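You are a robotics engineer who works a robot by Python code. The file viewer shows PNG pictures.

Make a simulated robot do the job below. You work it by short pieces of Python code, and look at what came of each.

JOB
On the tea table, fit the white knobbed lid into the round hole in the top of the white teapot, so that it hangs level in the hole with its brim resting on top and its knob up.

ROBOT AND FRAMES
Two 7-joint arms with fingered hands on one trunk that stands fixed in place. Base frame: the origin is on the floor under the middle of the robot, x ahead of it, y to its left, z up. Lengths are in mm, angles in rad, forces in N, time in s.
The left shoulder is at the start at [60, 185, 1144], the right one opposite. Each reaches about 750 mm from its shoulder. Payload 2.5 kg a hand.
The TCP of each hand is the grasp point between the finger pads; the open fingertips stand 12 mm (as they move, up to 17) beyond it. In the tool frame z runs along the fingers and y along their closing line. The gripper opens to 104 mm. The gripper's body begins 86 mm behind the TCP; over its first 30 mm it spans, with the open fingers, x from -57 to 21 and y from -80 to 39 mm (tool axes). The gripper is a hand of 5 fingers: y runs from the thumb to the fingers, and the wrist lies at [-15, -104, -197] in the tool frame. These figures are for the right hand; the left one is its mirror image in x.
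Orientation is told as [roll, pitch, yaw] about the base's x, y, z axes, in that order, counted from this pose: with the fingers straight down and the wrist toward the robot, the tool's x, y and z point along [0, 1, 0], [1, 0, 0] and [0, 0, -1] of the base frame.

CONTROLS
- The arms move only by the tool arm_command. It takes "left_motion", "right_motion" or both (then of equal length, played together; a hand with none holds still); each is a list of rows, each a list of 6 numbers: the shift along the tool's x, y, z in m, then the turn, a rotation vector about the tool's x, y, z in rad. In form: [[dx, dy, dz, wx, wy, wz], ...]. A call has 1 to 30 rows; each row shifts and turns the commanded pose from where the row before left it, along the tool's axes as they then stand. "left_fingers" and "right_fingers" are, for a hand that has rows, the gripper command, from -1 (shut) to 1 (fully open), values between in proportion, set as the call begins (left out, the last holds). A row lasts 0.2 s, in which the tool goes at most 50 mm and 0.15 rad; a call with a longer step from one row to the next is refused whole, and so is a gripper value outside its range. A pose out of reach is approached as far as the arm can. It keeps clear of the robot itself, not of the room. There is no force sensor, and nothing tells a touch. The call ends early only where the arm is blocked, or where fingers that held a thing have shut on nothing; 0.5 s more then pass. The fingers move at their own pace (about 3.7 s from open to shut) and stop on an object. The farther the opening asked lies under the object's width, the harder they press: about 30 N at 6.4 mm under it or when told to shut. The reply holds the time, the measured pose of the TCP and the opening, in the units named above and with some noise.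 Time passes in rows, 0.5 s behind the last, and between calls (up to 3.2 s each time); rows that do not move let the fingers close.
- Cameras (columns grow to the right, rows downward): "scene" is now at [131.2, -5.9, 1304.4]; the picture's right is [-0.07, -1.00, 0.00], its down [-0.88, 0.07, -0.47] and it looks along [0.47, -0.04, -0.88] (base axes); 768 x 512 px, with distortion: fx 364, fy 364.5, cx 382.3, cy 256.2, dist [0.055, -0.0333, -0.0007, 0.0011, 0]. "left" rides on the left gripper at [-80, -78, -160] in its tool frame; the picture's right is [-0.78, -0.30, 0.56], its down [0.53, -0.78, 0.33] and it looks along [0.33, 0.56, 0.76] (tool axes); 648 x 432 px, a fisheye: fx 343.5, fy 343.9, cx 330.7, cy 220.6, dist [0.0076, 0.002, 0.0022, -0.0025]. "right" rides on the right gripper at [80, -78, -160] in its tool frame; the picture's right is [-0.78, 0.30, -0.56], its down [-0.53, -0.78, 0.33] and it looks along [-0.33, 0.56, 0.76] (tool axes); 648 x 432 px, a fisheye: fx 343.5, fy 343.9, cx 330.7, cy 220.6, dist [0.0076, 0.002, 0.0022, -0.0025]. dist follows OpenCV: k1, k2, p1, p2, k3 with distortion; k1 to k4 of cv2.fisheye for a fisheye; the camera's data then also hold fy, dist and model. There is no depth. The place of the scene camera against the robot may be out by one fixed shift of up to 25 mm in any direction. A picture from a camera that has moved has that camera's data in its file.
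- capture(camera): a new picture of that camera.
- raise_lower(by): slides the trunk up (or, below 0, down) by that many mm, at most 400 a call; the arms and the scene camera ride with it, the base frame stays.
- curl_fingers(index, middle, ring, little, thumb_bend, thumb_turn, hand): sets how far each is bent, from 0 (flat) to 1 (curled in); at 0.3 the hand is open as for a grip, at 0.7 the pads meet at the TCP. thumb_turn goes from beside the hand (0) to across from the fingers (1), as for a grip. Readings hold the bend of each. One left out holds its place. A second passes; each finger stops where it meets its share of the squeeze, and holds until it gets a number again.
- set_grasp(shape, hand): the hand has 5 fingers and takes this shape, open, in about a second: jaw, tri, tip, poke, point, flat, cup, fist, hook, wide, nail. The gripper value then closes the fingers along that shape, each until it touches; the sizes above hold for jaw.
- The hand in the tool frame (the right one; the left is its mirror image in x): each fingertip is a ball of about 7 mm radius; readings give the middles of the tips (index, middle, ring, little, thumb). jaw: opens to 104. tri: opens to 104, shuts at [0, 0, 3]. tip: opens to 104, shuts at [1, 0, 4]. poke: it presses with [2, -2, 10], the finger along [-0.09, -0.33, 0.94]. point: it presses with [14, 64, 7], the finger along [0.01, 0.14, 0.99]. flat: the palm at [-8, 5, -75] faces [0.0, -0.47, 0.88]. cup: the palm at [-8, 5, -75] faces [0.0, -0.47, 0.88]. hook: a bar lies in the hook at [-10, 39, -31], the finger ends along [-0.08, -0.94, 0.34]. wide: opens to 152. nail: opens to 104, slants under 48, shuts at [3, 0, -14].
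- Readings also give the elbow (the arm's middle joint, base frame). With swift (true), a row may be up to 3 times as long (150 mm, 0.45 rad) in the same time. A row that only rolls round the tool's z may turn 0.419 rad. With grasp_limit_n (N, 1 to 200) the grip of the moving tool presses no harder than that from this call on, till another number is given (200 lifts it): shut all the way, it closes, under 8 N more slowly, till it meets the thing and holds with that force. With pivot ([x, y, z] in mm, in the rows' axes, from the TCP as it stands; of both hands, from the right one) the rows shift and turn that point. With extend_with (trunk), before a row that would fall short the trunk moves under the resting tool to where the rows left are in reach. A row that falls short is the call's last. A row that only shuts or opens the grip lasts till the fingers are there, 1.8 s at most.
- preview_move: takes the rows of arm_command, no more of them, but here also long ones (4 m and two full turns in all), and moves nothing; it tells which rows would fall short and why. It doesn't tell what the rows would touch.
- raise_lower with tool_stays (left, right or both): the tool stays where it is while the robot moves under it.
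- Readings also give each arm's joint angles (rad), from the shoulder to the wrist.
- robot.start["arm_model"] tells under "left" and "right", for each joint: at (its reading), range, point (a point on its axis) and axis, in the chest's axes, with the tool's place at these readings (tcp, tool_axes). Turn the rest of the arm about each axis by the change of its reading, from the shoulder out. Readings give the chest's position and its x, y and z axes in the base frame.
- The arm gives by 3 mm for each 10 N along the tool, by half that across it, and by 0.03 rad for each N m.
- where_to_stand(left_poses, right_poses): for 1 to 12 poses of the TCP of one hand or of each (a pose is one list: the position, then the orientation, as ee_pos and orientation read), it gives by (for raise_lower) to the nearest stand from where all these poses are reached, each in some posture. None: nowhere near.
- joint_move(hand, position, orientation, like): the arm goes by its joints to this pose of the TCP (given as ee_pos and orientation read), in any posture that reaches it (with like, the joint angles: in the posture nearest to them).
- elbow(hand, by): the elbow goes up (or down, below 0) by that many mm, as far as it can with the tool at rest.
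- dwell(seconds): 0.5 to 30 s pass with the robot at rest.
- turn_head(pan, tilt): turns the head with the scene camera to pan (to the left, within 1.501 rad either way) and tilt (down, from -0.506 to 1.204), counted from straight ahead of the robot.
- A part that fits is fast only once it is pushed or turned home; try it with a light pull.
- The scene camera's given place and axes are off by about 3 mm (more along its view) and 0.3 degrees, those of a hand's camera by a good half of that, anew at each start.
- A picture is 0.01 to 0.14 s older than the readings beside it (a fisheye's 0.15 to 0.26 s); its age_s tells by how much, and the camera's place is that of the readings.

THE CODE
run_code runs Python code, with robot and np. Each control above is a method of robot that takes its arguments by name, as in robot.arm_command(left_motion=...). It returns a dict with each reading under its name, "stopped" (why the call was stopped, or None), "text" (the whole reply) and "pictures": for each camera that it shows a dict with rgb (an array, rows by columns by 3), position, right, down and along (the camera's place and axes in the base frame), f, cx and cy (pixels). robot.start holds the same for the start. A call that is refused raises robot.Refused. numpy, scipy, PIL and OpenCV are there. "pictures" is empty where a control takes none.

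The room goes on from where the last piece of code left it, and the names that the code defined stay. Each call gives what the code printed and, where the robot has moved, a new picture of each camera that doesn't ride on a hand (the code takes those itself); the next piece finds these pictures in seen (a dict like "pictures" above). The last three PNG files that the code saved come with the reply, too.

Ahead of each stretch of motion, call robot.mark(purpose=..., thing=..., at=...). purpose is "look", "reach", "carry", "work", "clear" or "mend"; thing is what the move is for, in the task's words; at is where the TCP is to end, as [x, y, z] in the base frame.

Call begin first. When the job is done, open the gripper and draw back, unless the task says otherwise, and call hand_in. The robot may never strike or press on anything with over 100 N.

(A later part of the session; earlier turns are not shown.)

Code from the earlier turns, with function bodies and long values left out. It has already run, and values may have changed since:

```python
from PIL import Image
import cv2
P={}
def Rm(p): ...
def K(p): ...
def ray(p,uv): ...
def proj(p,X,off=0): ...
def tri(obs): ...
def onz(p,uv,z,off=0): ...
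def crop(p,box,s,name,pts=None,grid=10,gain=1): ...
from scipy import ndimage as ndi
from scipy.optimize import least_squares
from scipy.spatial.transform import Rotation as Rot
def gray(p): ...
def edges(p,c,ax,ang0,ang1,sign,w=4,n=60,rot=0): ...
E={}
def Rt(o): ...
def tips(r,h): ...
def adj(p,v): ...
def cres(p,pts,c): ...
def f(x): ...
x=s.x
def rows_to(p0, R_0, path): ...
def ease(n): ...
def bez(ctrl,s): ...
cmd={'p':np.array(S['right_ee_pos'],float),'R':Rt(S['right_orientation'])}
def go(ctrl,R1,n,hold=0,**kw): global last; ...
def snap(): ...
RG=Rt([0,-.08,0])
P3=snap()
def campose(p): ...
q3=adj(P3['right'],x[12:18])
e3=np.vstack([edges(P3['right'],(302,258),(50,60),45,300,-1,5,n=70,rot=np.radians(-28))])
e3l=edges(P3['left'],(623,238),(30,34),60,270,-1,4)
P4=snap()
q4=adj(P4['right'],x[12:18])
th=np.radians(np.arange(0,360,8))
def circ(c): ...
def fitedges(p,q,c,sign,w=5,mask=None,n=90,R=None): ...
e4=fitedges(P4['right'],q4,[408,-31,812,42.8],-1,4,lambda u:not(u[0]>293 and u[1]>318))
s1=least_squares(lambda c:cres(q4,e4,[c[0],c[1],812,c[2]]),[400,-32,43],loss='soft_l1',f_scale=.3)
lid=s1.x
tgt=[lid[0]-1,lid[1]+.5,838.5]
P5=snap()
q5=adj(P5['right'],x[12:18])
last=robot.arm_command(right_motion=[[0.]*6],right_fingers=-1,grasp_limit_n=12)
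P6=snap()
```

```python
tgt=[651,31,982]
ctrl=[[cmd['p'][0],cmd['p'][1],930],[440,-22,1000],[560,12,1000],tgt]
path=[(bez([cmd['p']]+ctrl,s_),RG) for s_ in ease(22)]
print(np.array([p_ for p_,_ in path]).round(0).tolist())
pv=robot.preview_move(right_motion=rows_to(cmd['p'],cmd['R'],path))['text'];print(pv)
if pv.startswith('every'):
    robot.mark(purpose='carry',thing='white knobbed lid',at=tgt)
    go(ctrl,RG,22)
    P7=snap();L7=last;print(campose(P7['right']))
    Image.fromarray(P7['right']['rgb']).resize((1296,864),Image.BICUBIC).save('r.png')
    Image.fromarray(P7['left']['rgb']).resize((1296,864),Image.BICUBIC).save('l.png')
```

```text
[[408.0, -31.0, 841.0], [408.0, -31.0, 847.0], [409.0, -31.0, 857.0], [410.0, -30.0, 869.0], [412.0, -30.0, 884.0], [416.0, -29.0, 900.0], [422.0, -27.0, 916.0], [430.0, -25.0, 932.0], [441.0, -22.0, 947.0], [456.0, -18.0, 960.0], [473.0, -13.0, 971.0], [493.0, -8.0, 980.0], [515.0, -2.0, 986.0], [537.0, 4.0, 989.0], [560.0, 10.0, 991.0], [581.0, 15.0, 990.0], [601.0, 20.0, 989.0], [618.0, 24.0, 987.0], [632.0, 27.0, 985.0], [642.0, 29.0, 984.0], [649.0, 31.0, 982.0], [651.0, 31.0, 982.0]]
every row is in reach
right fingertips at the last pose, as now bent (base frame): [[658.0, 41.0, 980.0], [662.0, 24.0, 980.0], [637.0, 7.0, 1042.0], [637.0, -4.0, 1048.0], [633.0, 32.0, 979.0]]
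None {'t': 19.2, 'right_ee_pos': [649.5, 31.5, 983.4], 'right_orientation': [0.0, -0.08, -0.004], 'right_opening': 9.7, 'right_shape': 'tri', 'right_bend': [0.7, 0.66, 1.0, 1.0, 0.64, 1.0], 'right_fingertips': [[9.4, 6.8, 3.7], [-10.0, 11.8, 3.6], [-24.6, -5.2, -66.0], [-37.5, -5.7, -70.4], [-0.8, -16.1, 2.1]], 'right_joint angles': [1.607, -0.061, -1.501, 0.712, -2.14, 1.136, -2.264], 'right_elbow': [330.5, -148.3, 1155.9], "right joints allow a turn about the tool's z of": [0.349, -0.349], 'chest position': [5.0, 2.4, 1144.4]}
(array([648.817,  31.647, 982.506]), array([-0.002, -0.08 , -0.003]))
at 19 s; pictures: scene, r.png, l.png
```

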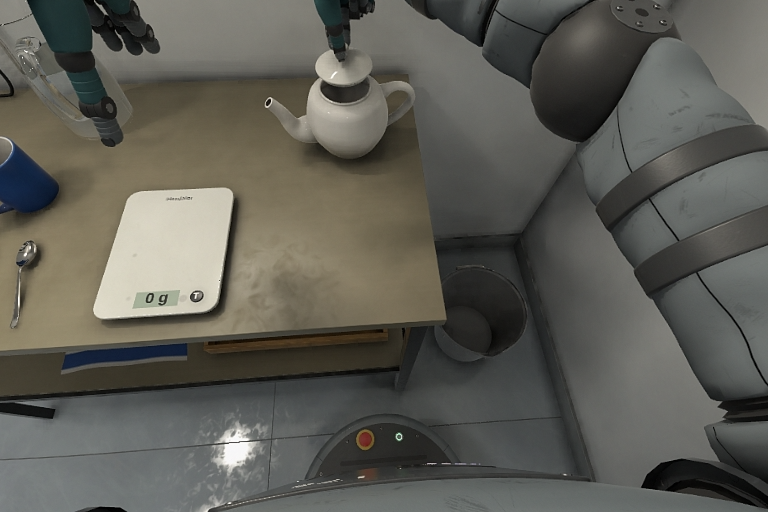

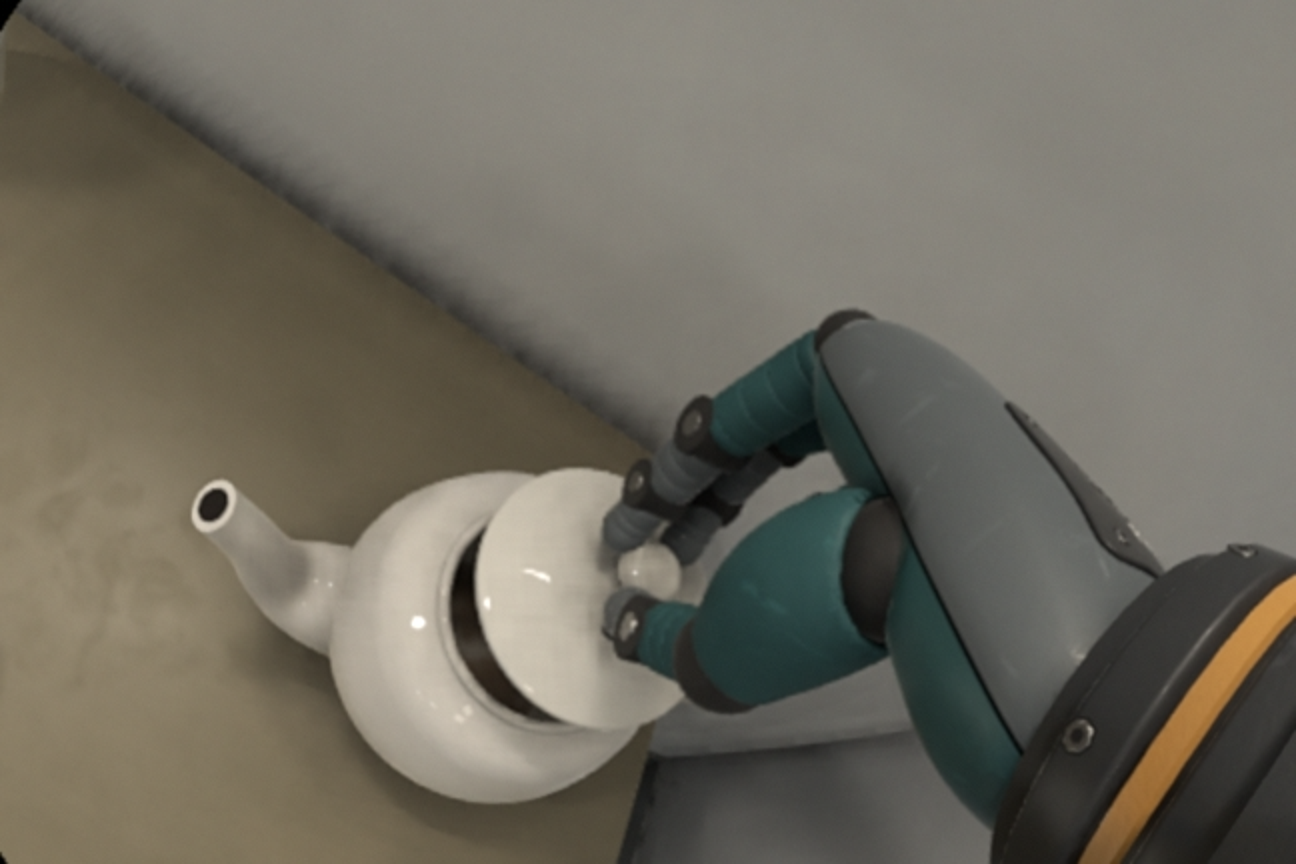

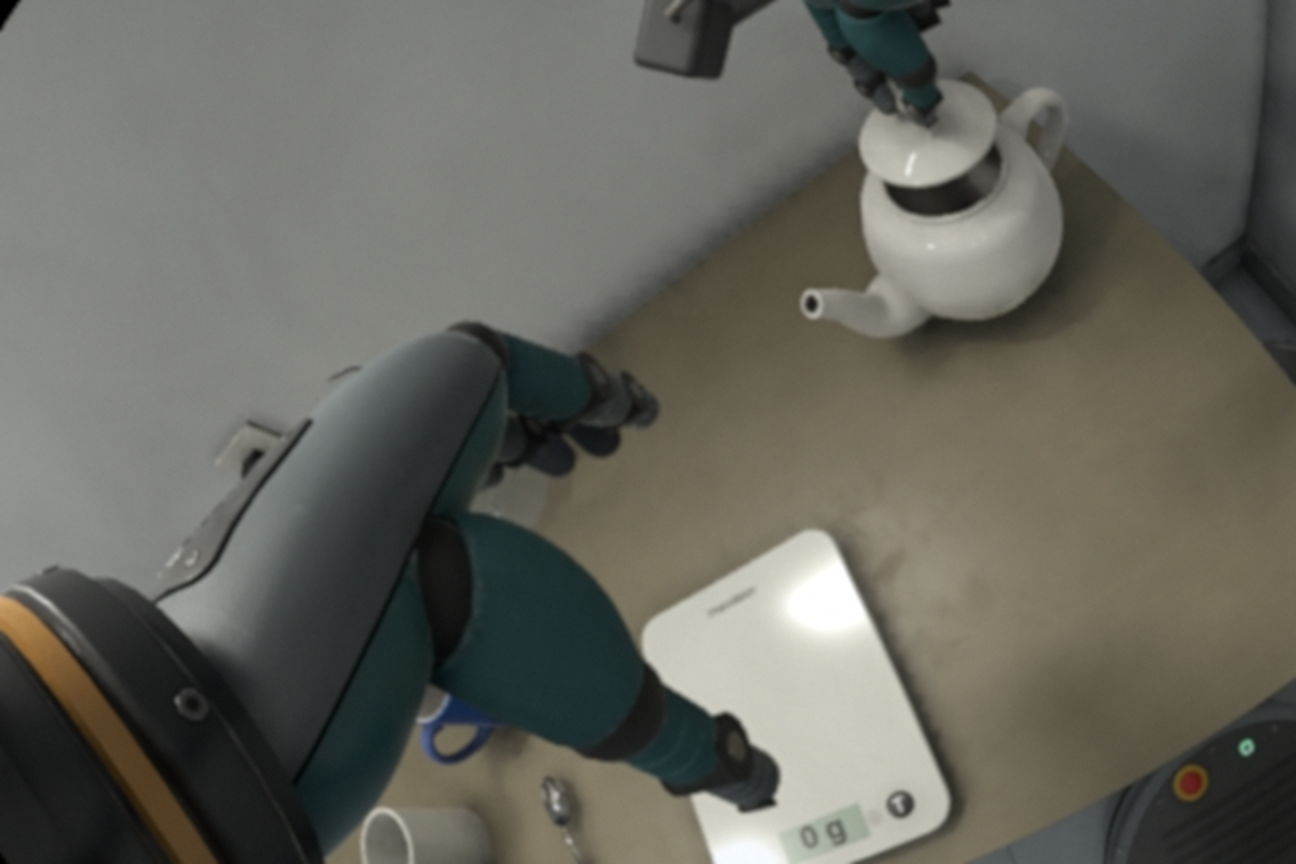

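```python
cams=['scene','left','right']
Q7={c:adj(P7[c],x[6*i:6*i+6]) for i,c in enumerate(cams)}
def shift(a,b,box):
    x0,y0,x1,y1=box
    A=gray(a)[y0:y1,x0:x1].astype(np.float32);B=gray(b)[y0:y1,x0:x1].astype(np.float32)
    _,W=cv2.findTransformECC(A,B,np.eye(2,3,dtype=np.float32),cv2.MOTION_TRANSLATION);return W[:,2]
sh={'scene':shift(P['scene'],P7['scene'],(255,90,300,140)),'left':shift(P['left'],P7['left'],(392,135,430,172))};print(sh)
hole=x[18:22].copy();lc=[648,29.5,956,42.8]
EH={'scene':E['hs']+sh['scene'],'left':E['hl']+sh['left']}
EH['right']=fitedges(P7['right'],Q7['right'],hole,1,5,lambda u:(u[0]<236 and u[1]<300) or (u[1]>=300 and u[0]<268),n=160)
EL={'scene':fitedges(P7['scene'],Q7['scene'],lc,-1,3,lambda u:(u[1]<70 and not 330<u[0]<352) or (u[1]>78 and 326<u[0]<362)),
    'left':fitedges(P7['left'],Q7['left'],lc,-1,3,lambda u:(u[1]<60 and u[0]>473) or (u[1]>74 and 446<u[0]<494) or (u[0]<436 and u[1]<80)),
    'right':fitedges(P7['right'],Q7['right'],lc,-1,5,lambda u:(u[1]<250 and 270<u[0]<308) or (u[1]>272 and u[0]<274) or (u[1]>352 and 324<u[0]<338),n=160)}
def jointfit(Qk,EH,EL,lc):
    def g(v):
        r=[]
        Rl=Rot.from_rotvec([v[8],v[9],0]).as_matrix();n=Rl[:,2]
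        for i,c in enumerate(cams):
            d=v[10+6*i:16+6*i];q=adj(Qk[c],d);r+=[d[:3]/1.5,d[3:]/.003]
            r.append(cres(q,EH[c],v[:4])/(.5 if c=='right' else 1.2))
            D=ray(q,EL[c]);X=q['position']+D*(((v[4:7]-q['position'])@n)/(D@n))[:,None]
            r.append((np.linalg.norm(X-v[4:7],axis=1)-v[7])/(.5 if c=='right' else 1.2))
        r.append([(v[7]-42.8)/.4])
        return np.concatenate(r)
    s=least_squares(g,np.r_[hole,lc,0,0,np.zeros(18)],loss='soft_l1',x_scale='jac');v=s.x
    print('hole',v[:4],'lid',v[4:8],'tilt',v[8:10],'diff',v[:3]-v[4:7],s.cost);return v
v7=jointfit(Q7,EH,EL,lc)
crop(P7['scene'],(300,35,390,115),10,'a.png',np.vstack([EH['scene'],EL['scene']]))
crop(P7['left'],(420,30,520,120),9,'b.png',np.vstack([EH['left'],EL['left']]))
crop(P7['right'],(210,220,370,380),6,'c.png',np.vstack([EH['right'],EL['right']]))
```

```text
{'scene': array([0.945, 0.078], dtype=float32), 'left': array([ 0.331, -0.551], dtype=float32)}
hole [647.001  29.555 920.724  38.298] lid [647.355  28.157 955.501  43.096] tilt [-0.028 -0.012] diff [ -0.354   1.398 -34.776] 28.379107607581993
at 19 s; pictures: a.png, b.png, c.png
```

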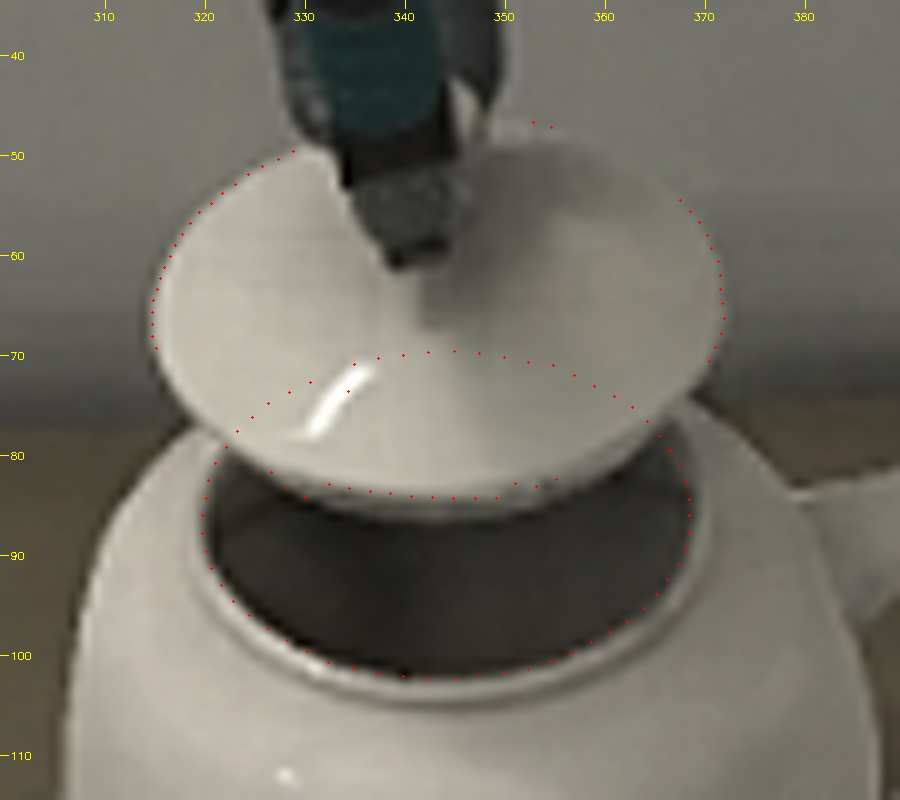

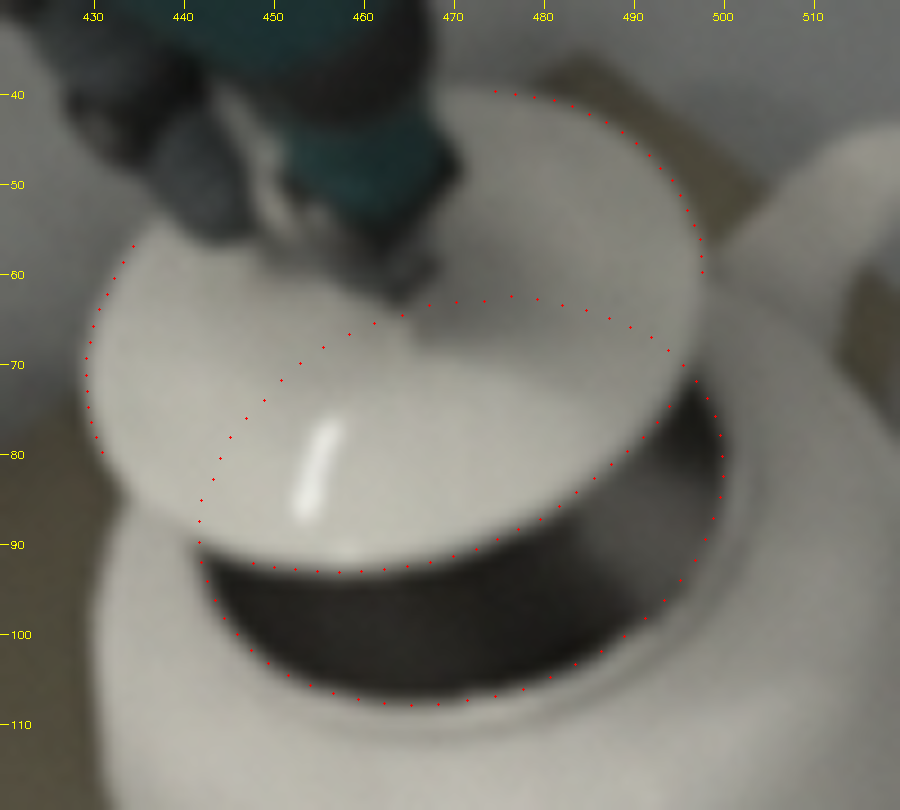

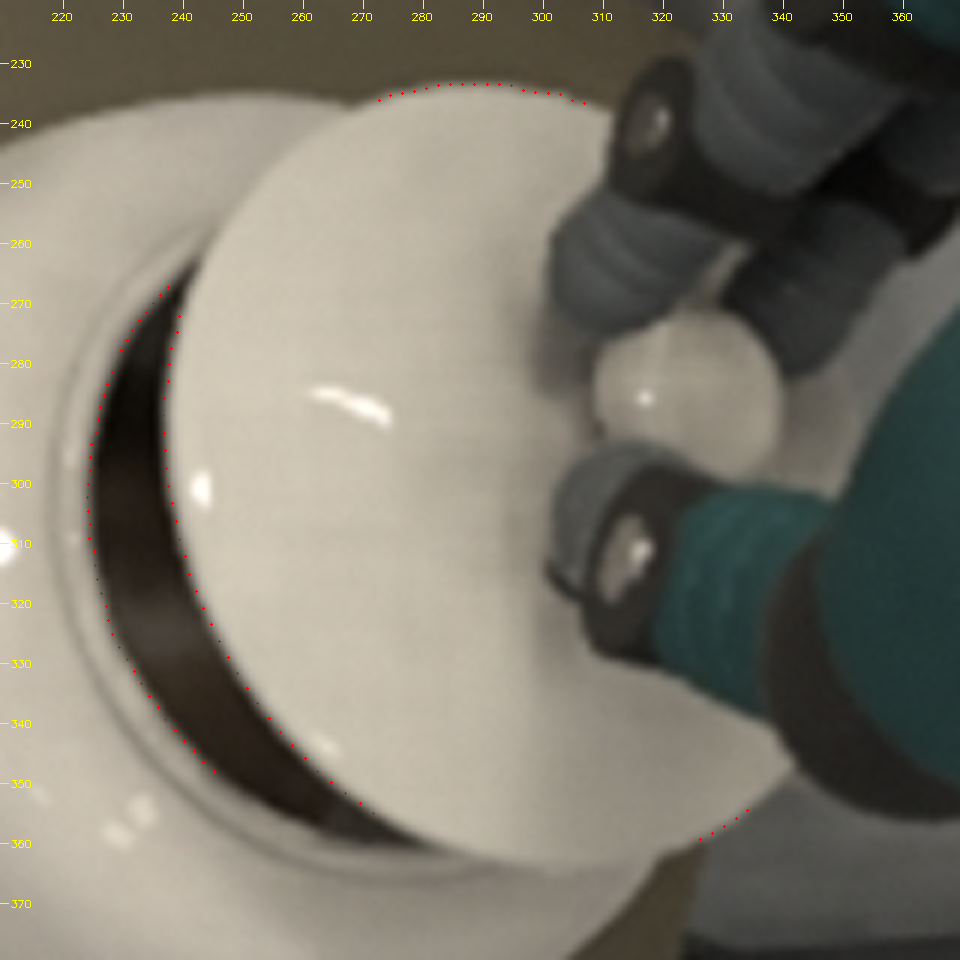

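```python
tgt=cmd['p']+np.array([-.2,1.4,-20])
robot.mark(purpose='carry',thing='white knobbed lid',at=[float(v) for v in tgt])
go([tgt],RG,8)
P8=snap();L8=last;print(campose(P8['right']))
Q8={c:adj(P8[c],x[6*i:6*i+6]) for i,c in enumerate(cams)}
sh={'scene':shift(P['scene'],P8['scene'],(255,90,300,140)),'left':shift(P['left'],P8['left'],(392,135,430,172))};print(sh)
hole=v7[:4].copy();lc=[647.3,29.5,935.5,42.9]
EH={'scene':E['hs']+sh['scene'],'left':E['hl']+sh['left']}
EH['right']=fitedges(P8['right'],Q8['right'],hole,1,5,lambda u:(u[0]<240 and 280<u[1]<300) or (u[1]>=300 and u[0]<264),n=160)
EL={'scene':fitedges(P8['scene'],Q8['scene'],lc,-1,3,lambda u:(u[1]<72 and u[0]<330) or (u[1]>86 and 326<u[0]<362)),
    'left':fitedges(P8['left'],Q8['left'],lc,-1,3,lambda u:(u[1]<58 and u[0]>478) or (u[1]>84 and 446<u[0]<496) or (u[0]<440 and u[1]<80)),
    'right':fitedges(P8['right'],Q8['right'],lc,-1,5,lambda u:(u[1]<250 and 290<u[0]<308) or (u[1]>280 and u[0]<270) or (u[1]>352 and 324<u[0]<338),n=160)}
print({c:(len(EH[c]),len(EL[c])) for c in cams})
st=lambda c:np.vstack([EH[c].reshape(-1,2),EL[c].reshape(-1,2)])
crop(P8['scene'],(300,35,390,115),10,'a.png',st('scene'))
crop(P8['left'],(420,30,520,120),9,'b.png',st('left'))
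crop(P8['right'],(210,220,370,380),6,'c.png',st('right'))
try: v8=jointfit(Q8,EH,EL,lc)
except Exception as e: print(e)
```

```text
None {'t': 21.1, 'right_ee_pos': [648.5, 33.8, 963.7], 'right_orientation': [-0.002, -0.08, -0.002], 'right_opening': 9.7, 'right_shape': 'tri', 'right_bend': [0.7, 0.66, 1.0, 1.0, 0.64, 1.0], 'right_fingertips': [[9.4, 6.8, 3.7], [-10.0, 11.8, 3.6], [-24.6, -5.2, -66.0], [-37.5, -5.7, -70.4], [-0.8, -16.1, 2.1]], 'right_joint angles': [1.573, -0.065, -1.522, 0.716, -2.161, 1.107, -2.238], 'right_elbow': [328.9, -145.2, 1146.2], "right joints allow a turn about the tool's z of": [0.349, -0.524], 'chest position': [5.0, 2.5, 1144.4]}
(array([650.318,  33.17 , 962.79 ]), array([-0.002, -0.079, -0.001]))
{'scene': array([0.881, 0.075], dtype=float32), 'left': array([ 0.437, -0.632], dtype=float32)}
{'scene': (60, 29), 'left': (60, 37), 'right': (32, 44)}
hole [648.395  29.994 920.655  38.521] lid [648.914  28.873 935.608  43.118] tilt [-0.03  -0.037] diff [ -0.519   1.121 -14.953] 51.557383679586806
at 21 s; pictures: scene, a.png, b.png, c.png
```

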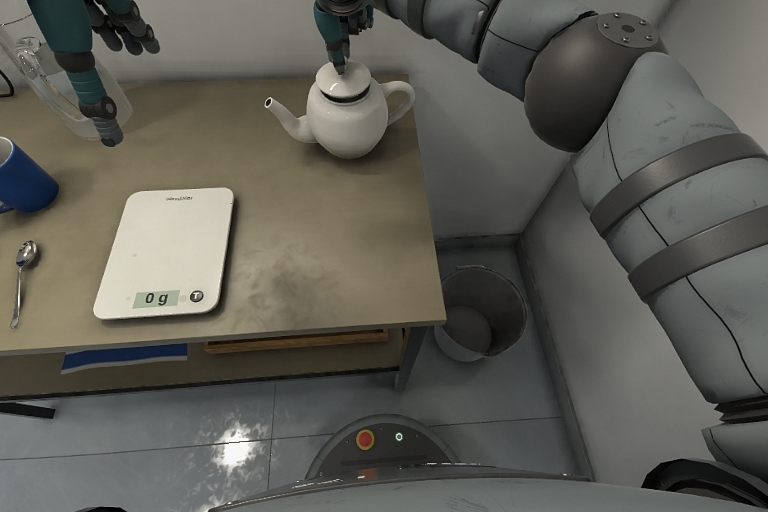

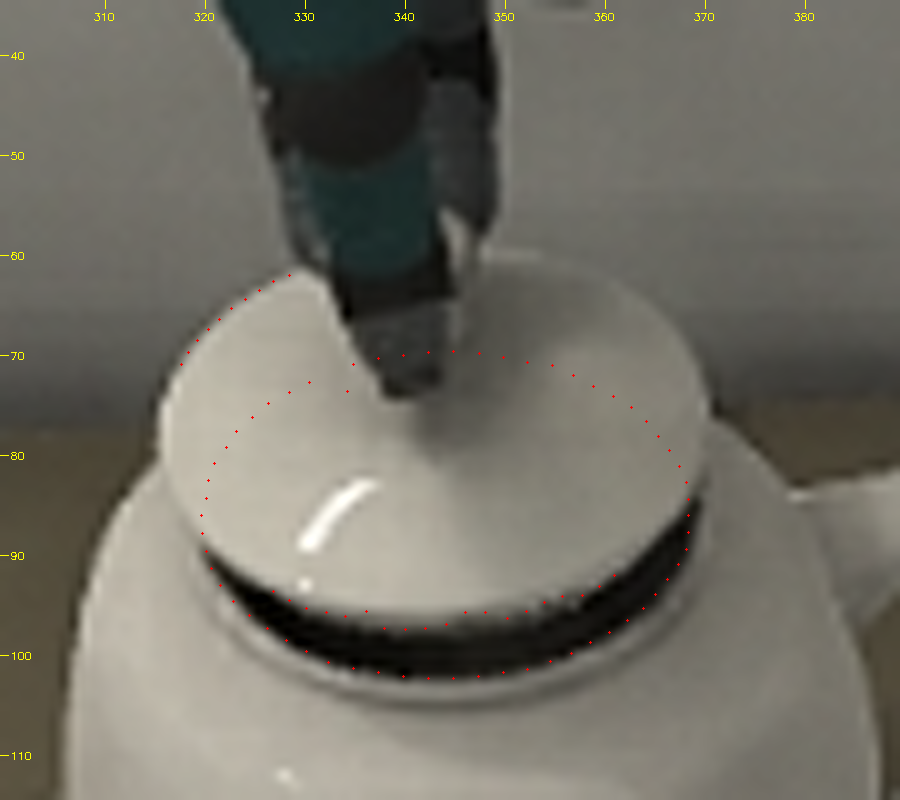

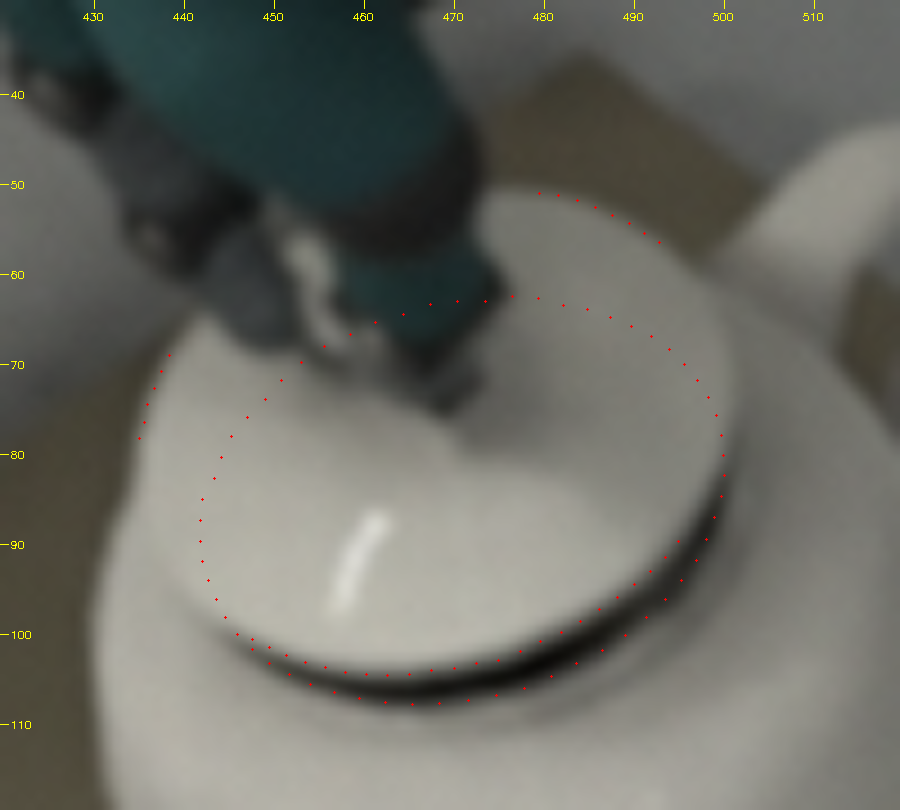

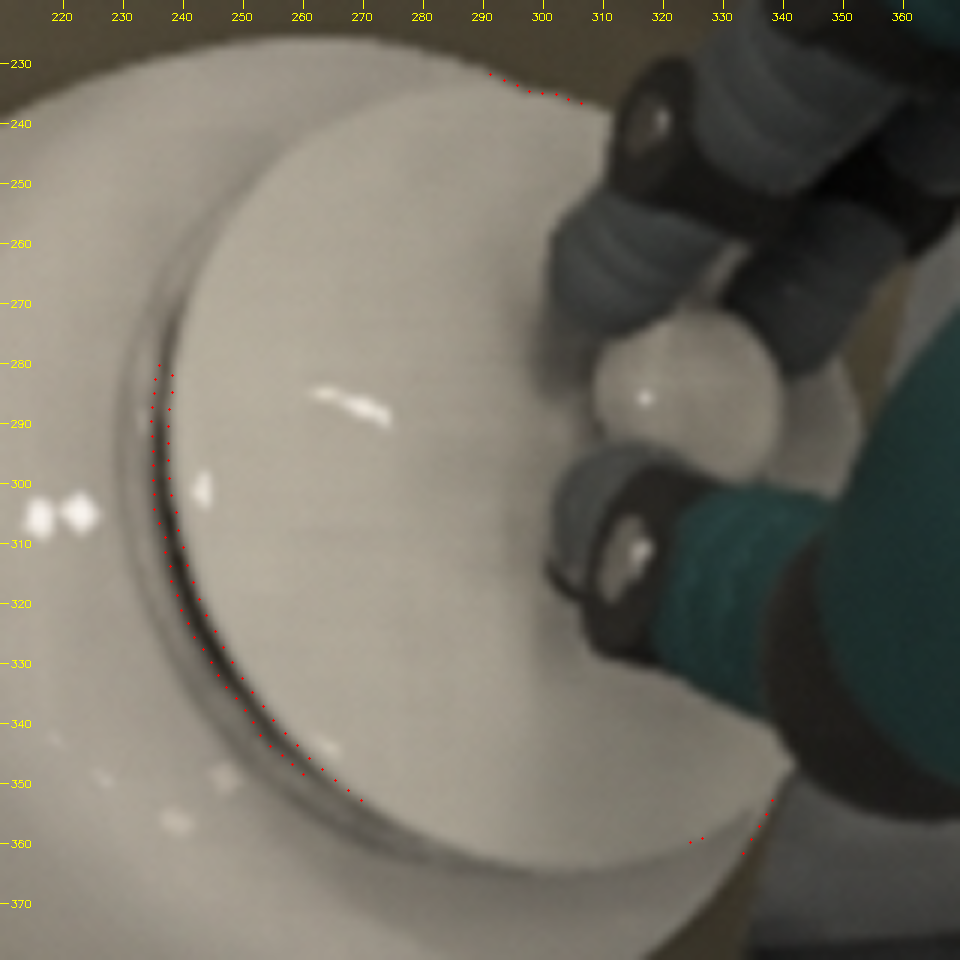

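```python
tgt=cmd['p']+np.array([-.3,.2,-13.3])
robot.mark(purpose='carry',thing='white knobbed lid',at=[float(v) for v in tgt])
go([tgt],RG,7)
P9=snap();L9=last;print(campose(P9['right']))
print({'scene':shift(P['scene'],P9['scene'],(255,90,300,140)),'left':shift(P['left'],P9['left'],(392,135,430,172))})
crop(P9['scene'],(300,35,390,115),10,'a.png')
crop(P9['left'],(420,30,520,120),9,'b.png')
crop(P9['right'],(210,220,370,380),6,'c.png',EL['right'])
```

```text
None {'t': 22.9, 'right_ee_pos': [648.7, 32.8, 951.2], 'right_orientation': [0.0, -0.08, -0.002], 'right_opening': 9.6, 'right_shape': 'tri', 'right_bend': [0.7, 0.65, 1.0, 1.0, 0.64, 1.0], 'right_fingertips': [[9.6, 6.0, 4.2], [-8.1, 13.9, 3.3], [-24.6, -5.2, -66.0], [-37.5, -5.7, -70.4], [-1.2, -15.4, 3.6]], 'right_joint angles': [1.55, -0.058, -1.534, 0.726, -2.175, 1.087, -2.218], 'right_elbow': [330.6, -150.9, 1140.1], "right joints allow a turn about the tool's z of": [0.349, -0.524], 'chest position': [5.0, 2.3, 1144.4]}
(array([648.238,  32.396, 948.86 ]), array([-0.001, -0.081, -0.001]))
{'scene': array([0.48 , 0.419], dtype=float32), 'left': array([ 0.334, -0.155], dtype=float32)}
at 23 s; pictures: scene, a.png, b.png, c.png
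```

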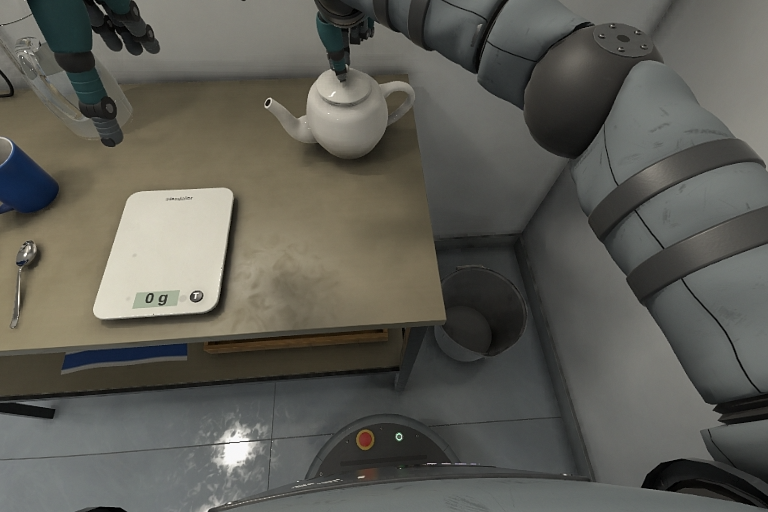

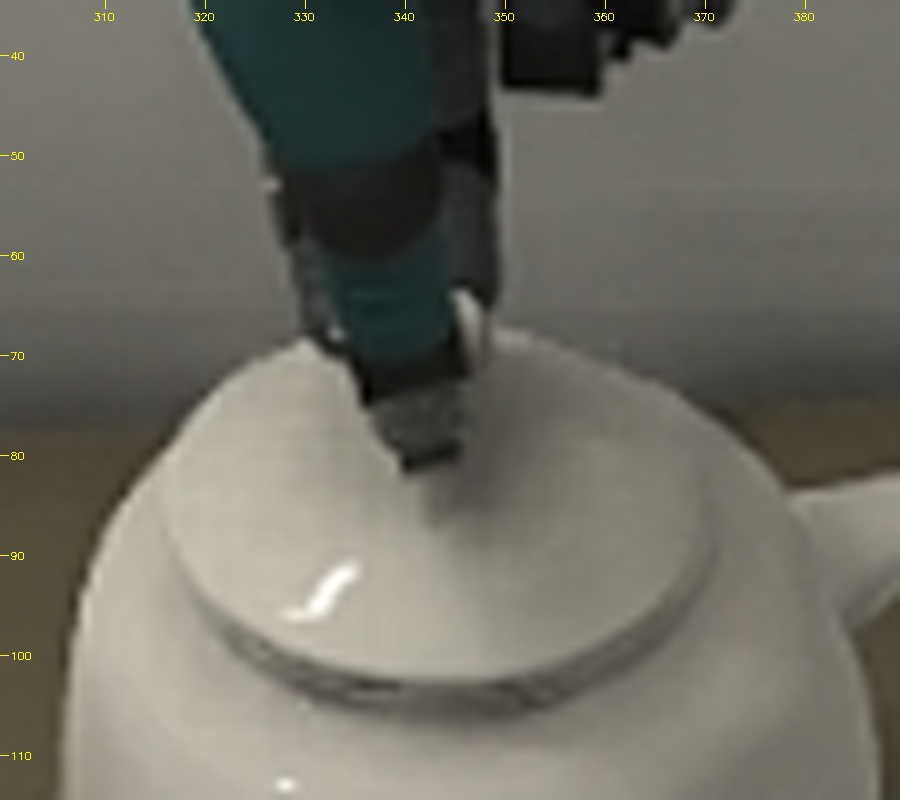

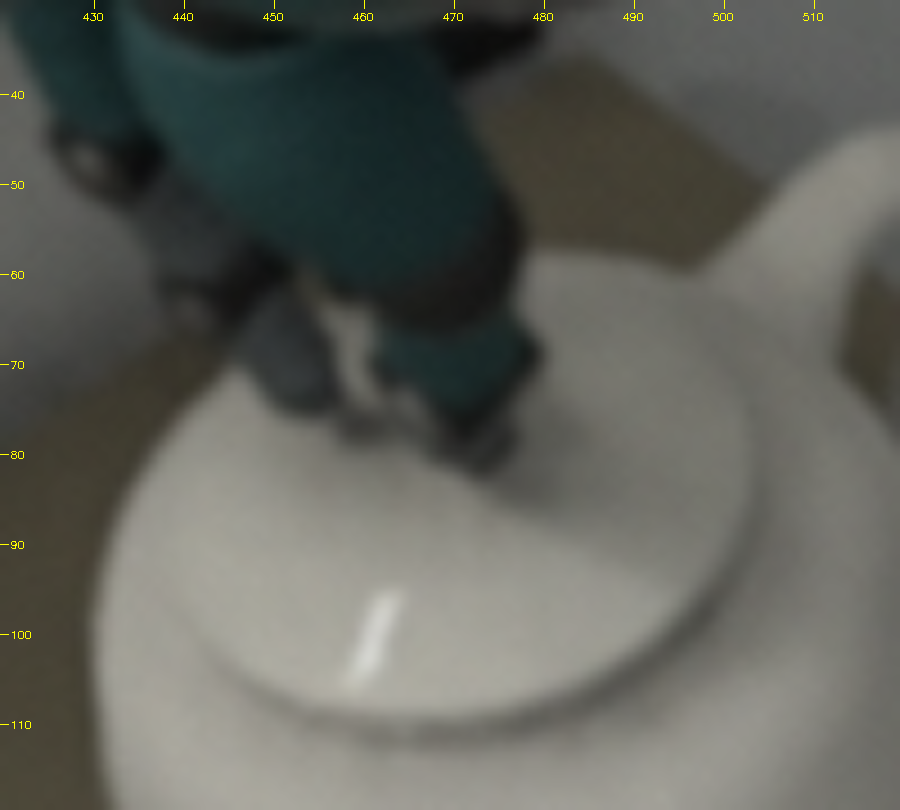

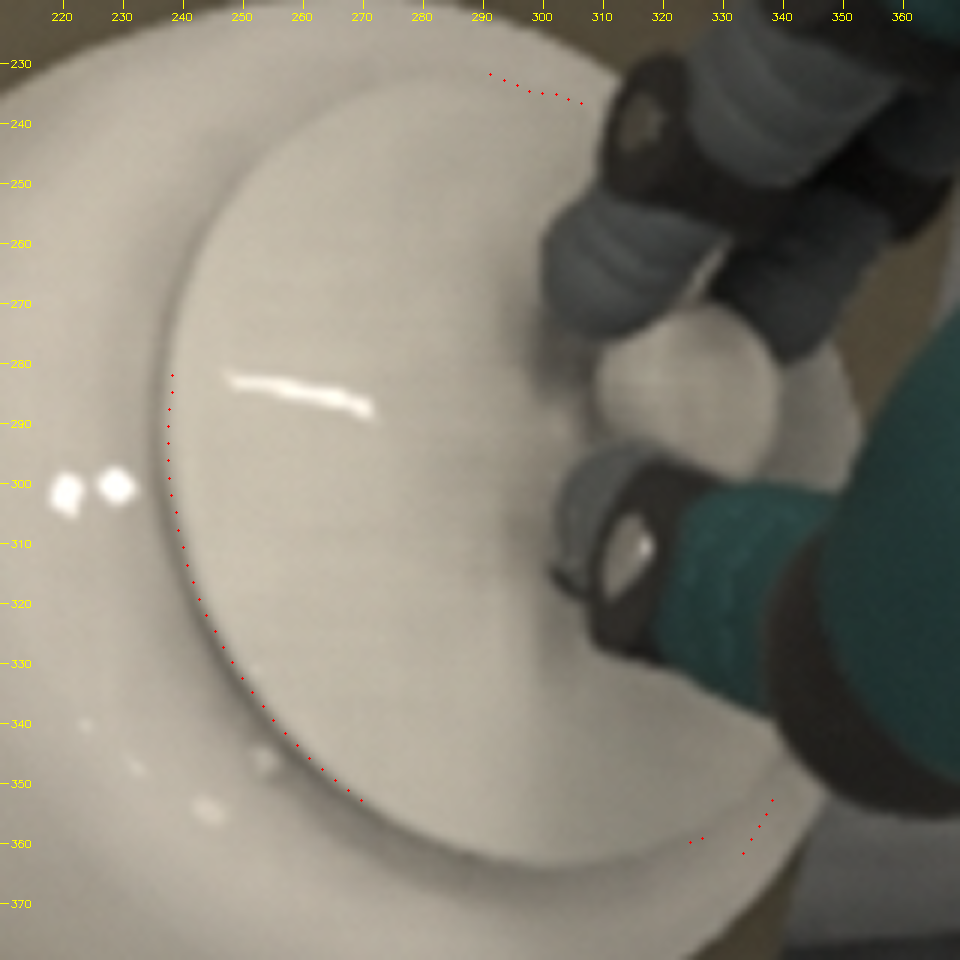

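```python
end=[545,-90,1030]
robot.mark(purpose='clear',thing='white knobbed lid',at=end)
last=robot.arm_command(right_motion=[[0.]*6],right_fingers=0.2)
print(last['t'],last['right_opening'],last['right_fingertips'])
PA=snap()
crop(PA['right'],(210,220,370,380),6,'c.png')
if last['right_opening']>40:
    c0=cmd['p'].copy()
    go([c0+[0,0,40],c0+[0,0,80],[600,-20,1035],end],RG,14)
    PB=snap()
    print({'scene':shift(P['scene'],PB['scene'],(255,90,300,140)),'left':shift(P['left'],PB['left'],(392,135,430,172))})
    crop(PB['scene'],(300,45,390,125),10,'a.png')
    crop(PB['left'],(420,30,520,120),9,'b.png')
    Image.fromarray(PB['right']['rgb']).resize((1296,864),Image.BICUBIC).save('c.png')
```

```text
24.7 62.3 [[9.5, 38.2, 3.9], [-8.0, 37.9, 4.2], [-24.1, -7.6, -57.2], [-36.1, -9.1, -62.5], [0.0, -38.2, 3.0]]
None {'t': 28.6, 'right_ee_pos': [545.4, -88.8, 1032.0], 'right_orientation': [0.0, -0.08, -0.002], 'right_opening': 62.3, 'right_shape': 'tri', 'right_bend': [0.46, 0.46, 0.95, 0.96, 0.46, 1.0], 'right_fingertips': [[9.5, 38.2, 3.9], [-8.0, 37.9, 4.2], [-25.1, -6.9, -55.7], [-36.1, -9.1, -62.5], [0.0, -38.2, 3.0]], 'right_joint angles': [1.674, 0.599, -1.429, 1.702, -2.112, 1.422, -2.035], 'right_elbow': [293.1, -321.0, 1173.2], "right joints allow a turn about the tool's z of": [1.745, -0.698], 'chest position': [4.2, -0.1, 1144.9]}
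{'scene': array([0.494, 0.304], dtype=float32), 'left': array([-0.108, -0.699], dtype=float32)}
at 29 s; pictures: scene, a.png, b.png, c.png
```

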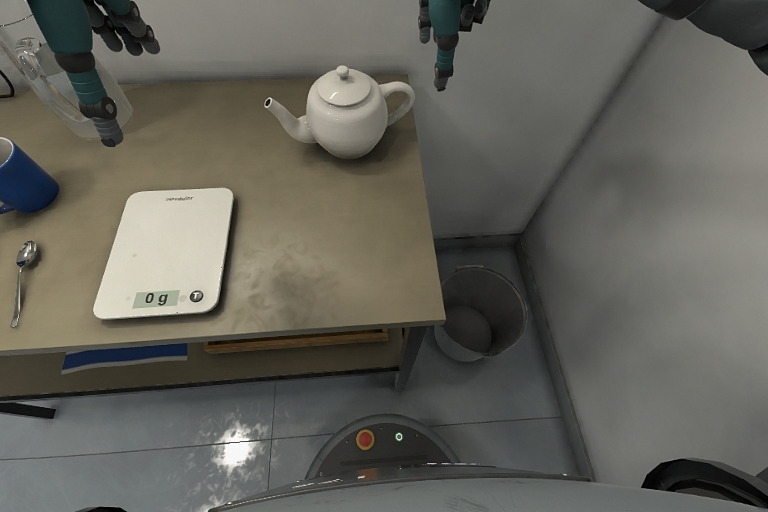

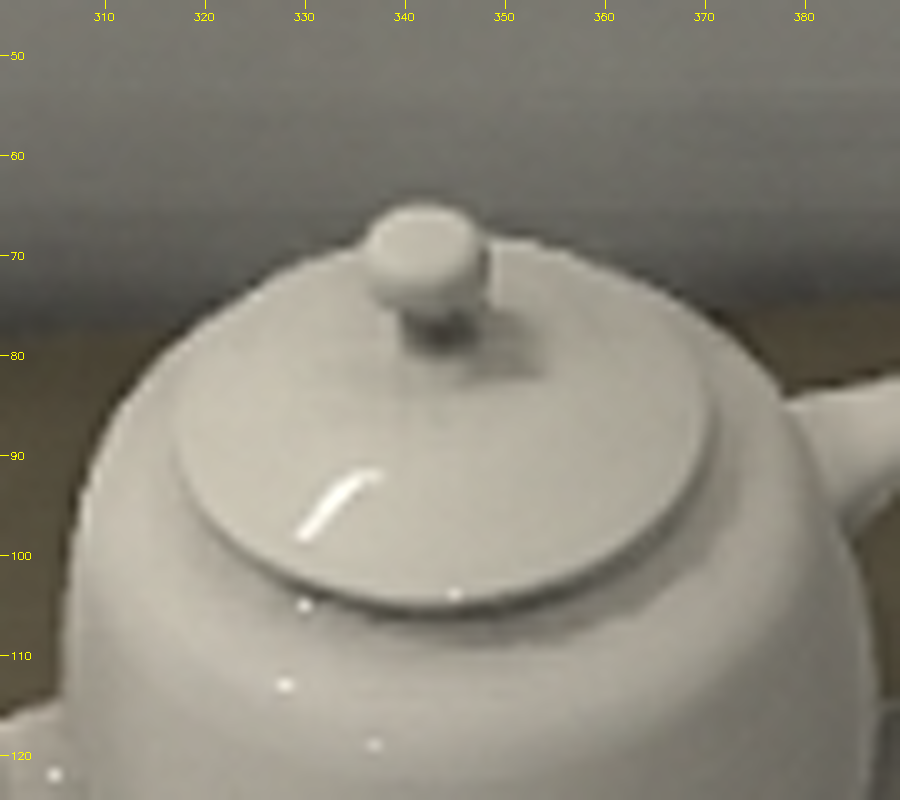

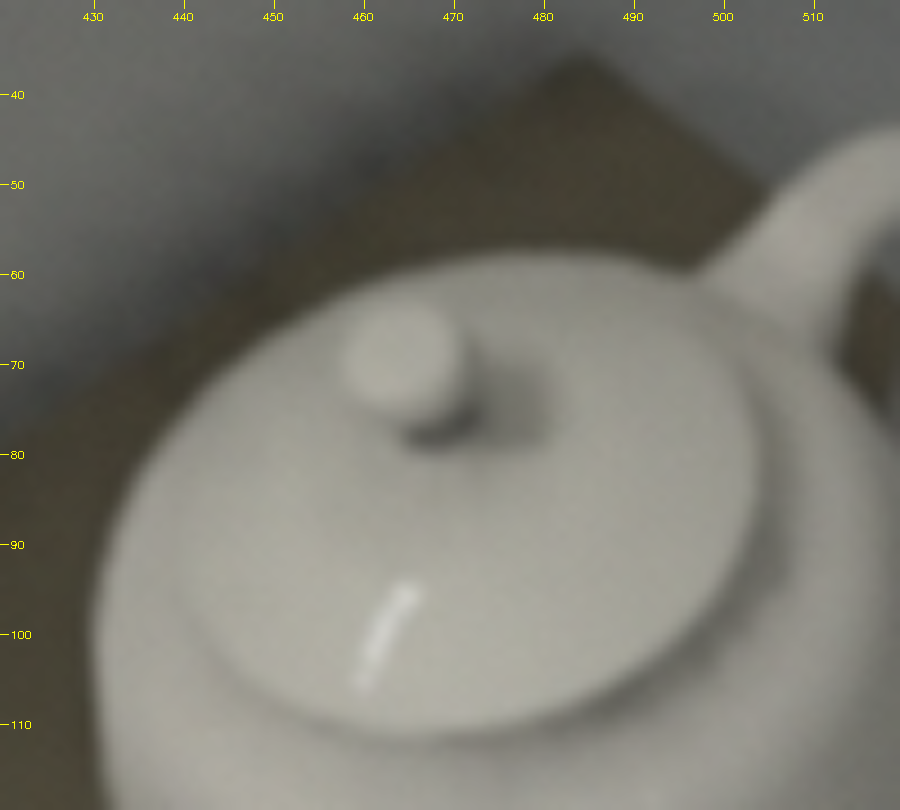

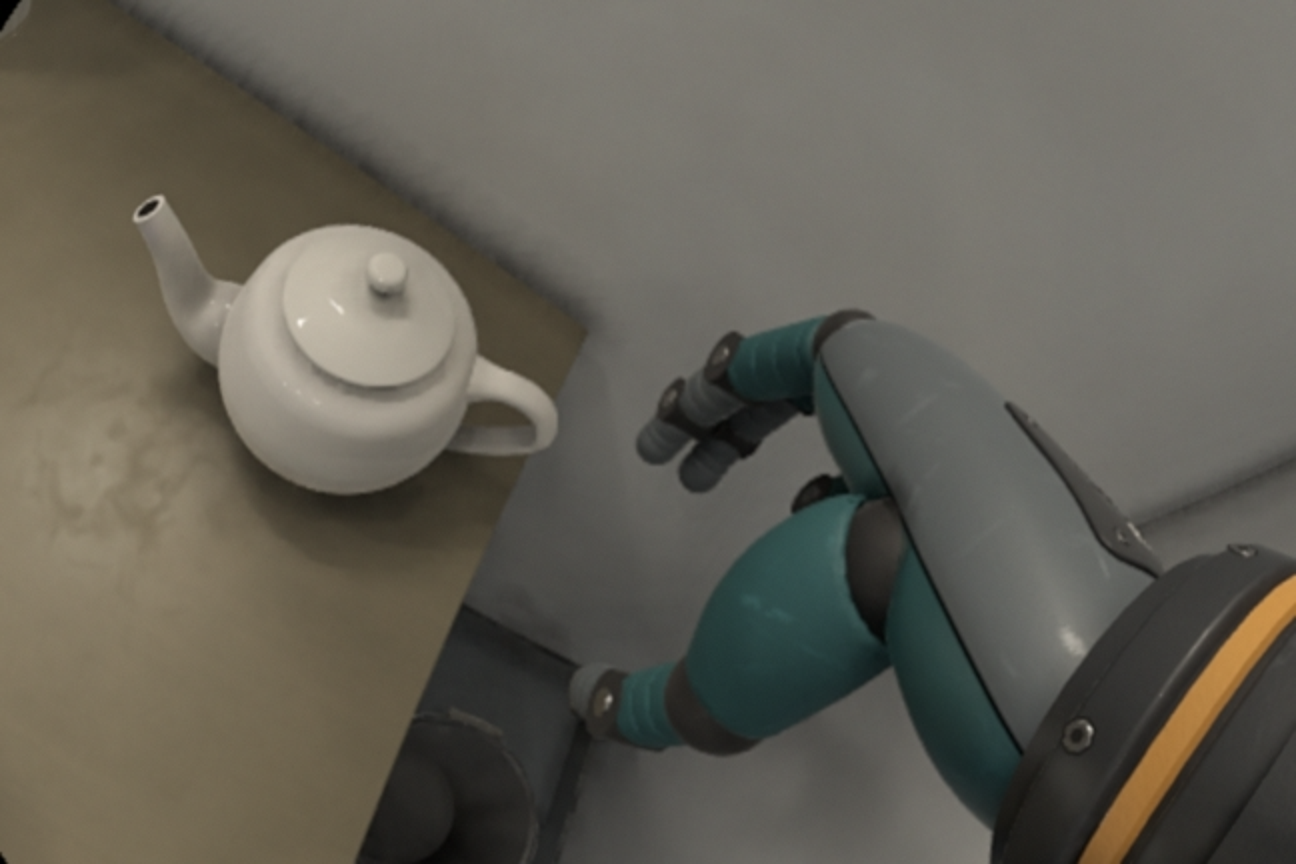

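```python
QB={c:adj(PB[c],x[6*i:6*i+6]) for i,c in enumerate(cams)}
sh={'scene':shift(P['scene'],PB['scene'],(255,90,300,140)),'left':shift(P['left'],PB['left'],(392,135,430,172))}
for c,kn,box,nm in(('scene',(341.9,68.7),(300,45,390,125),'a.png'),('left',(463.7,68.3),(420,30,520,120),'b.png')):
    h=least_squares(lambda v:cres(QB[c],E['h'+c[0]]+sh[c],[v[0],v[1],920.7,v[2]]),[648,30,38],loss='soft_l1').x
    pp=proj(QB[c],np.vstack([circ([h[0],h[1],921.7,42.9]),[[h[0],h[1],951.7]]]))
    print(c,h,'knob predicted if seated',pp[-1],'seen',kn)
    crop(PB[c],box,9,nm,pp)
e=edges(PB['right'],(184,154),(44,38),-20,200,-1,4,n=70,rot=np.radians(25))
h=least_squares(lambda v:cres(QB['right'],e,[v[0],v[1],921.7,v[2]]),[648,30,43],loss='soft_l1',f_scale=.3).x;print(h)
crop(PB['right'],(125,100,245,210),8,'c.png',proj(QB['right'],np.vstack([circ([h[0],h[1],921.7,h[2]]),[[h[0],h[1],951.7]]])))
```

```text
scene [647.014  29.736  38.669] knob predicted if seated [341.768  67.522] seen (341.9, 68.7)
left [649.258  30.153  38.156] knob predicted if seated [462.939  67.538] seen (463.7, 68.3)
[645.243  28.     41.864]
at 29 s; pictures: a.png, b.png, c.png
```

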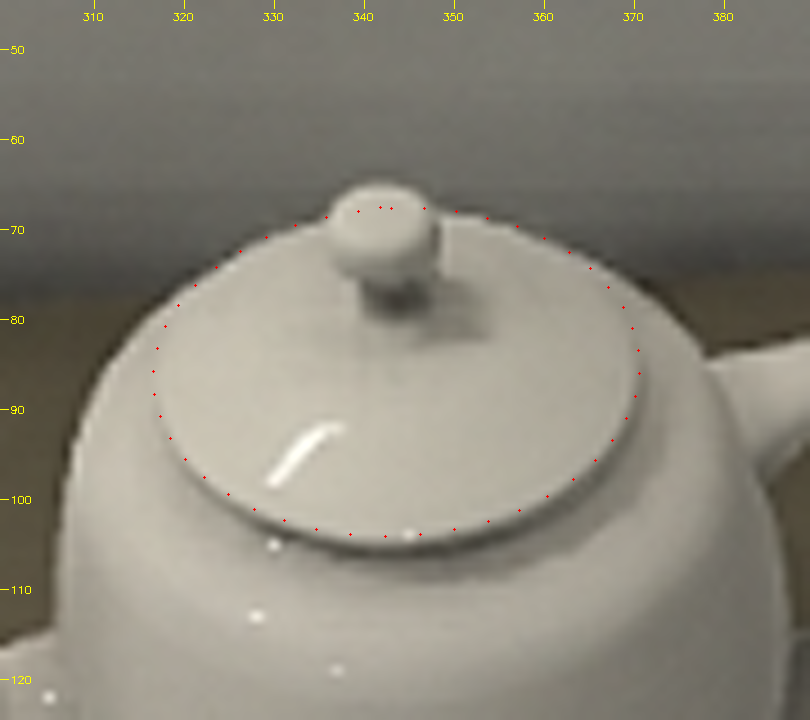

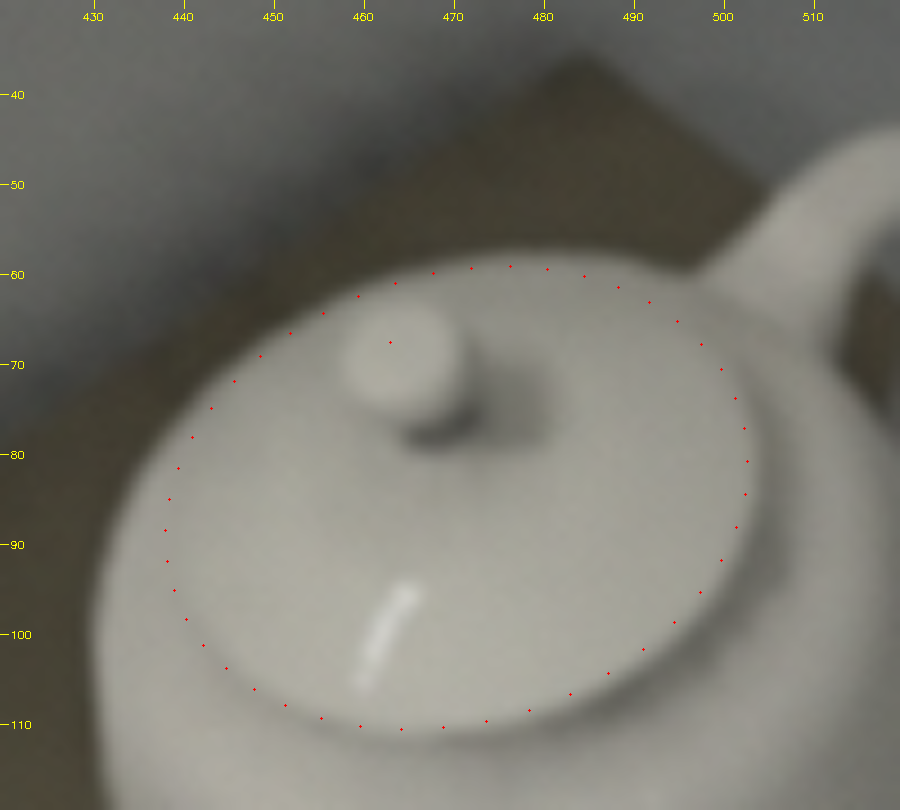

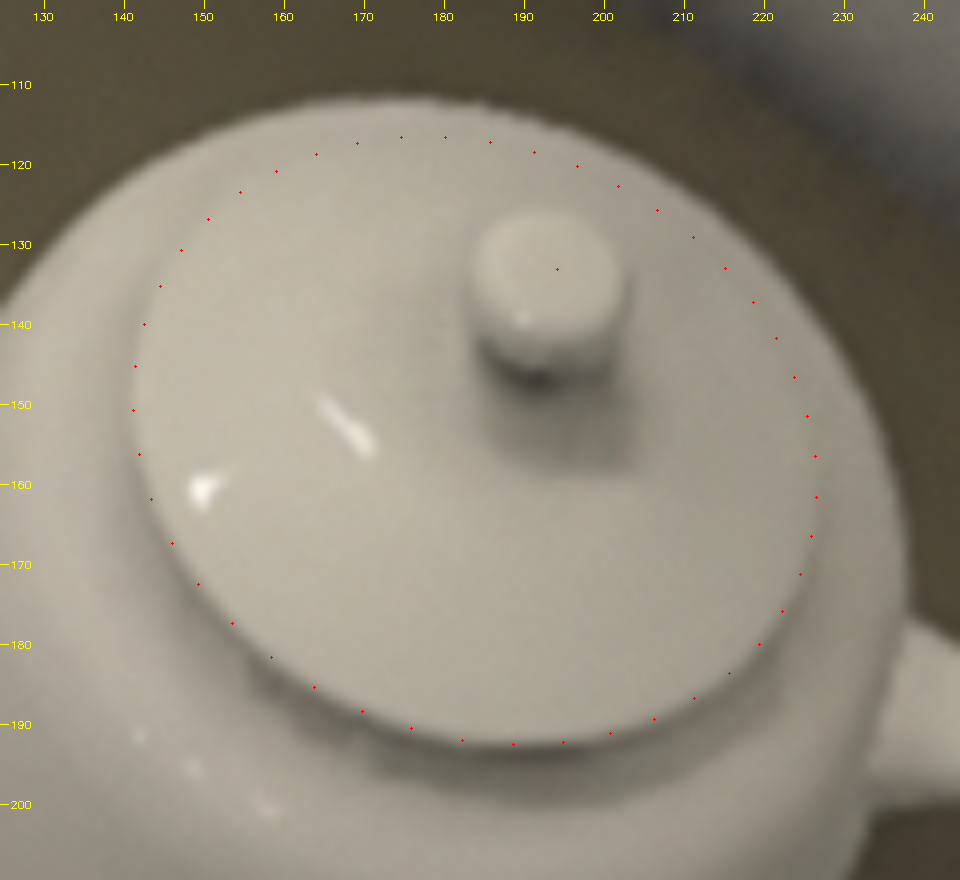

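Request:
hand_in()

```text
Handed in.
```

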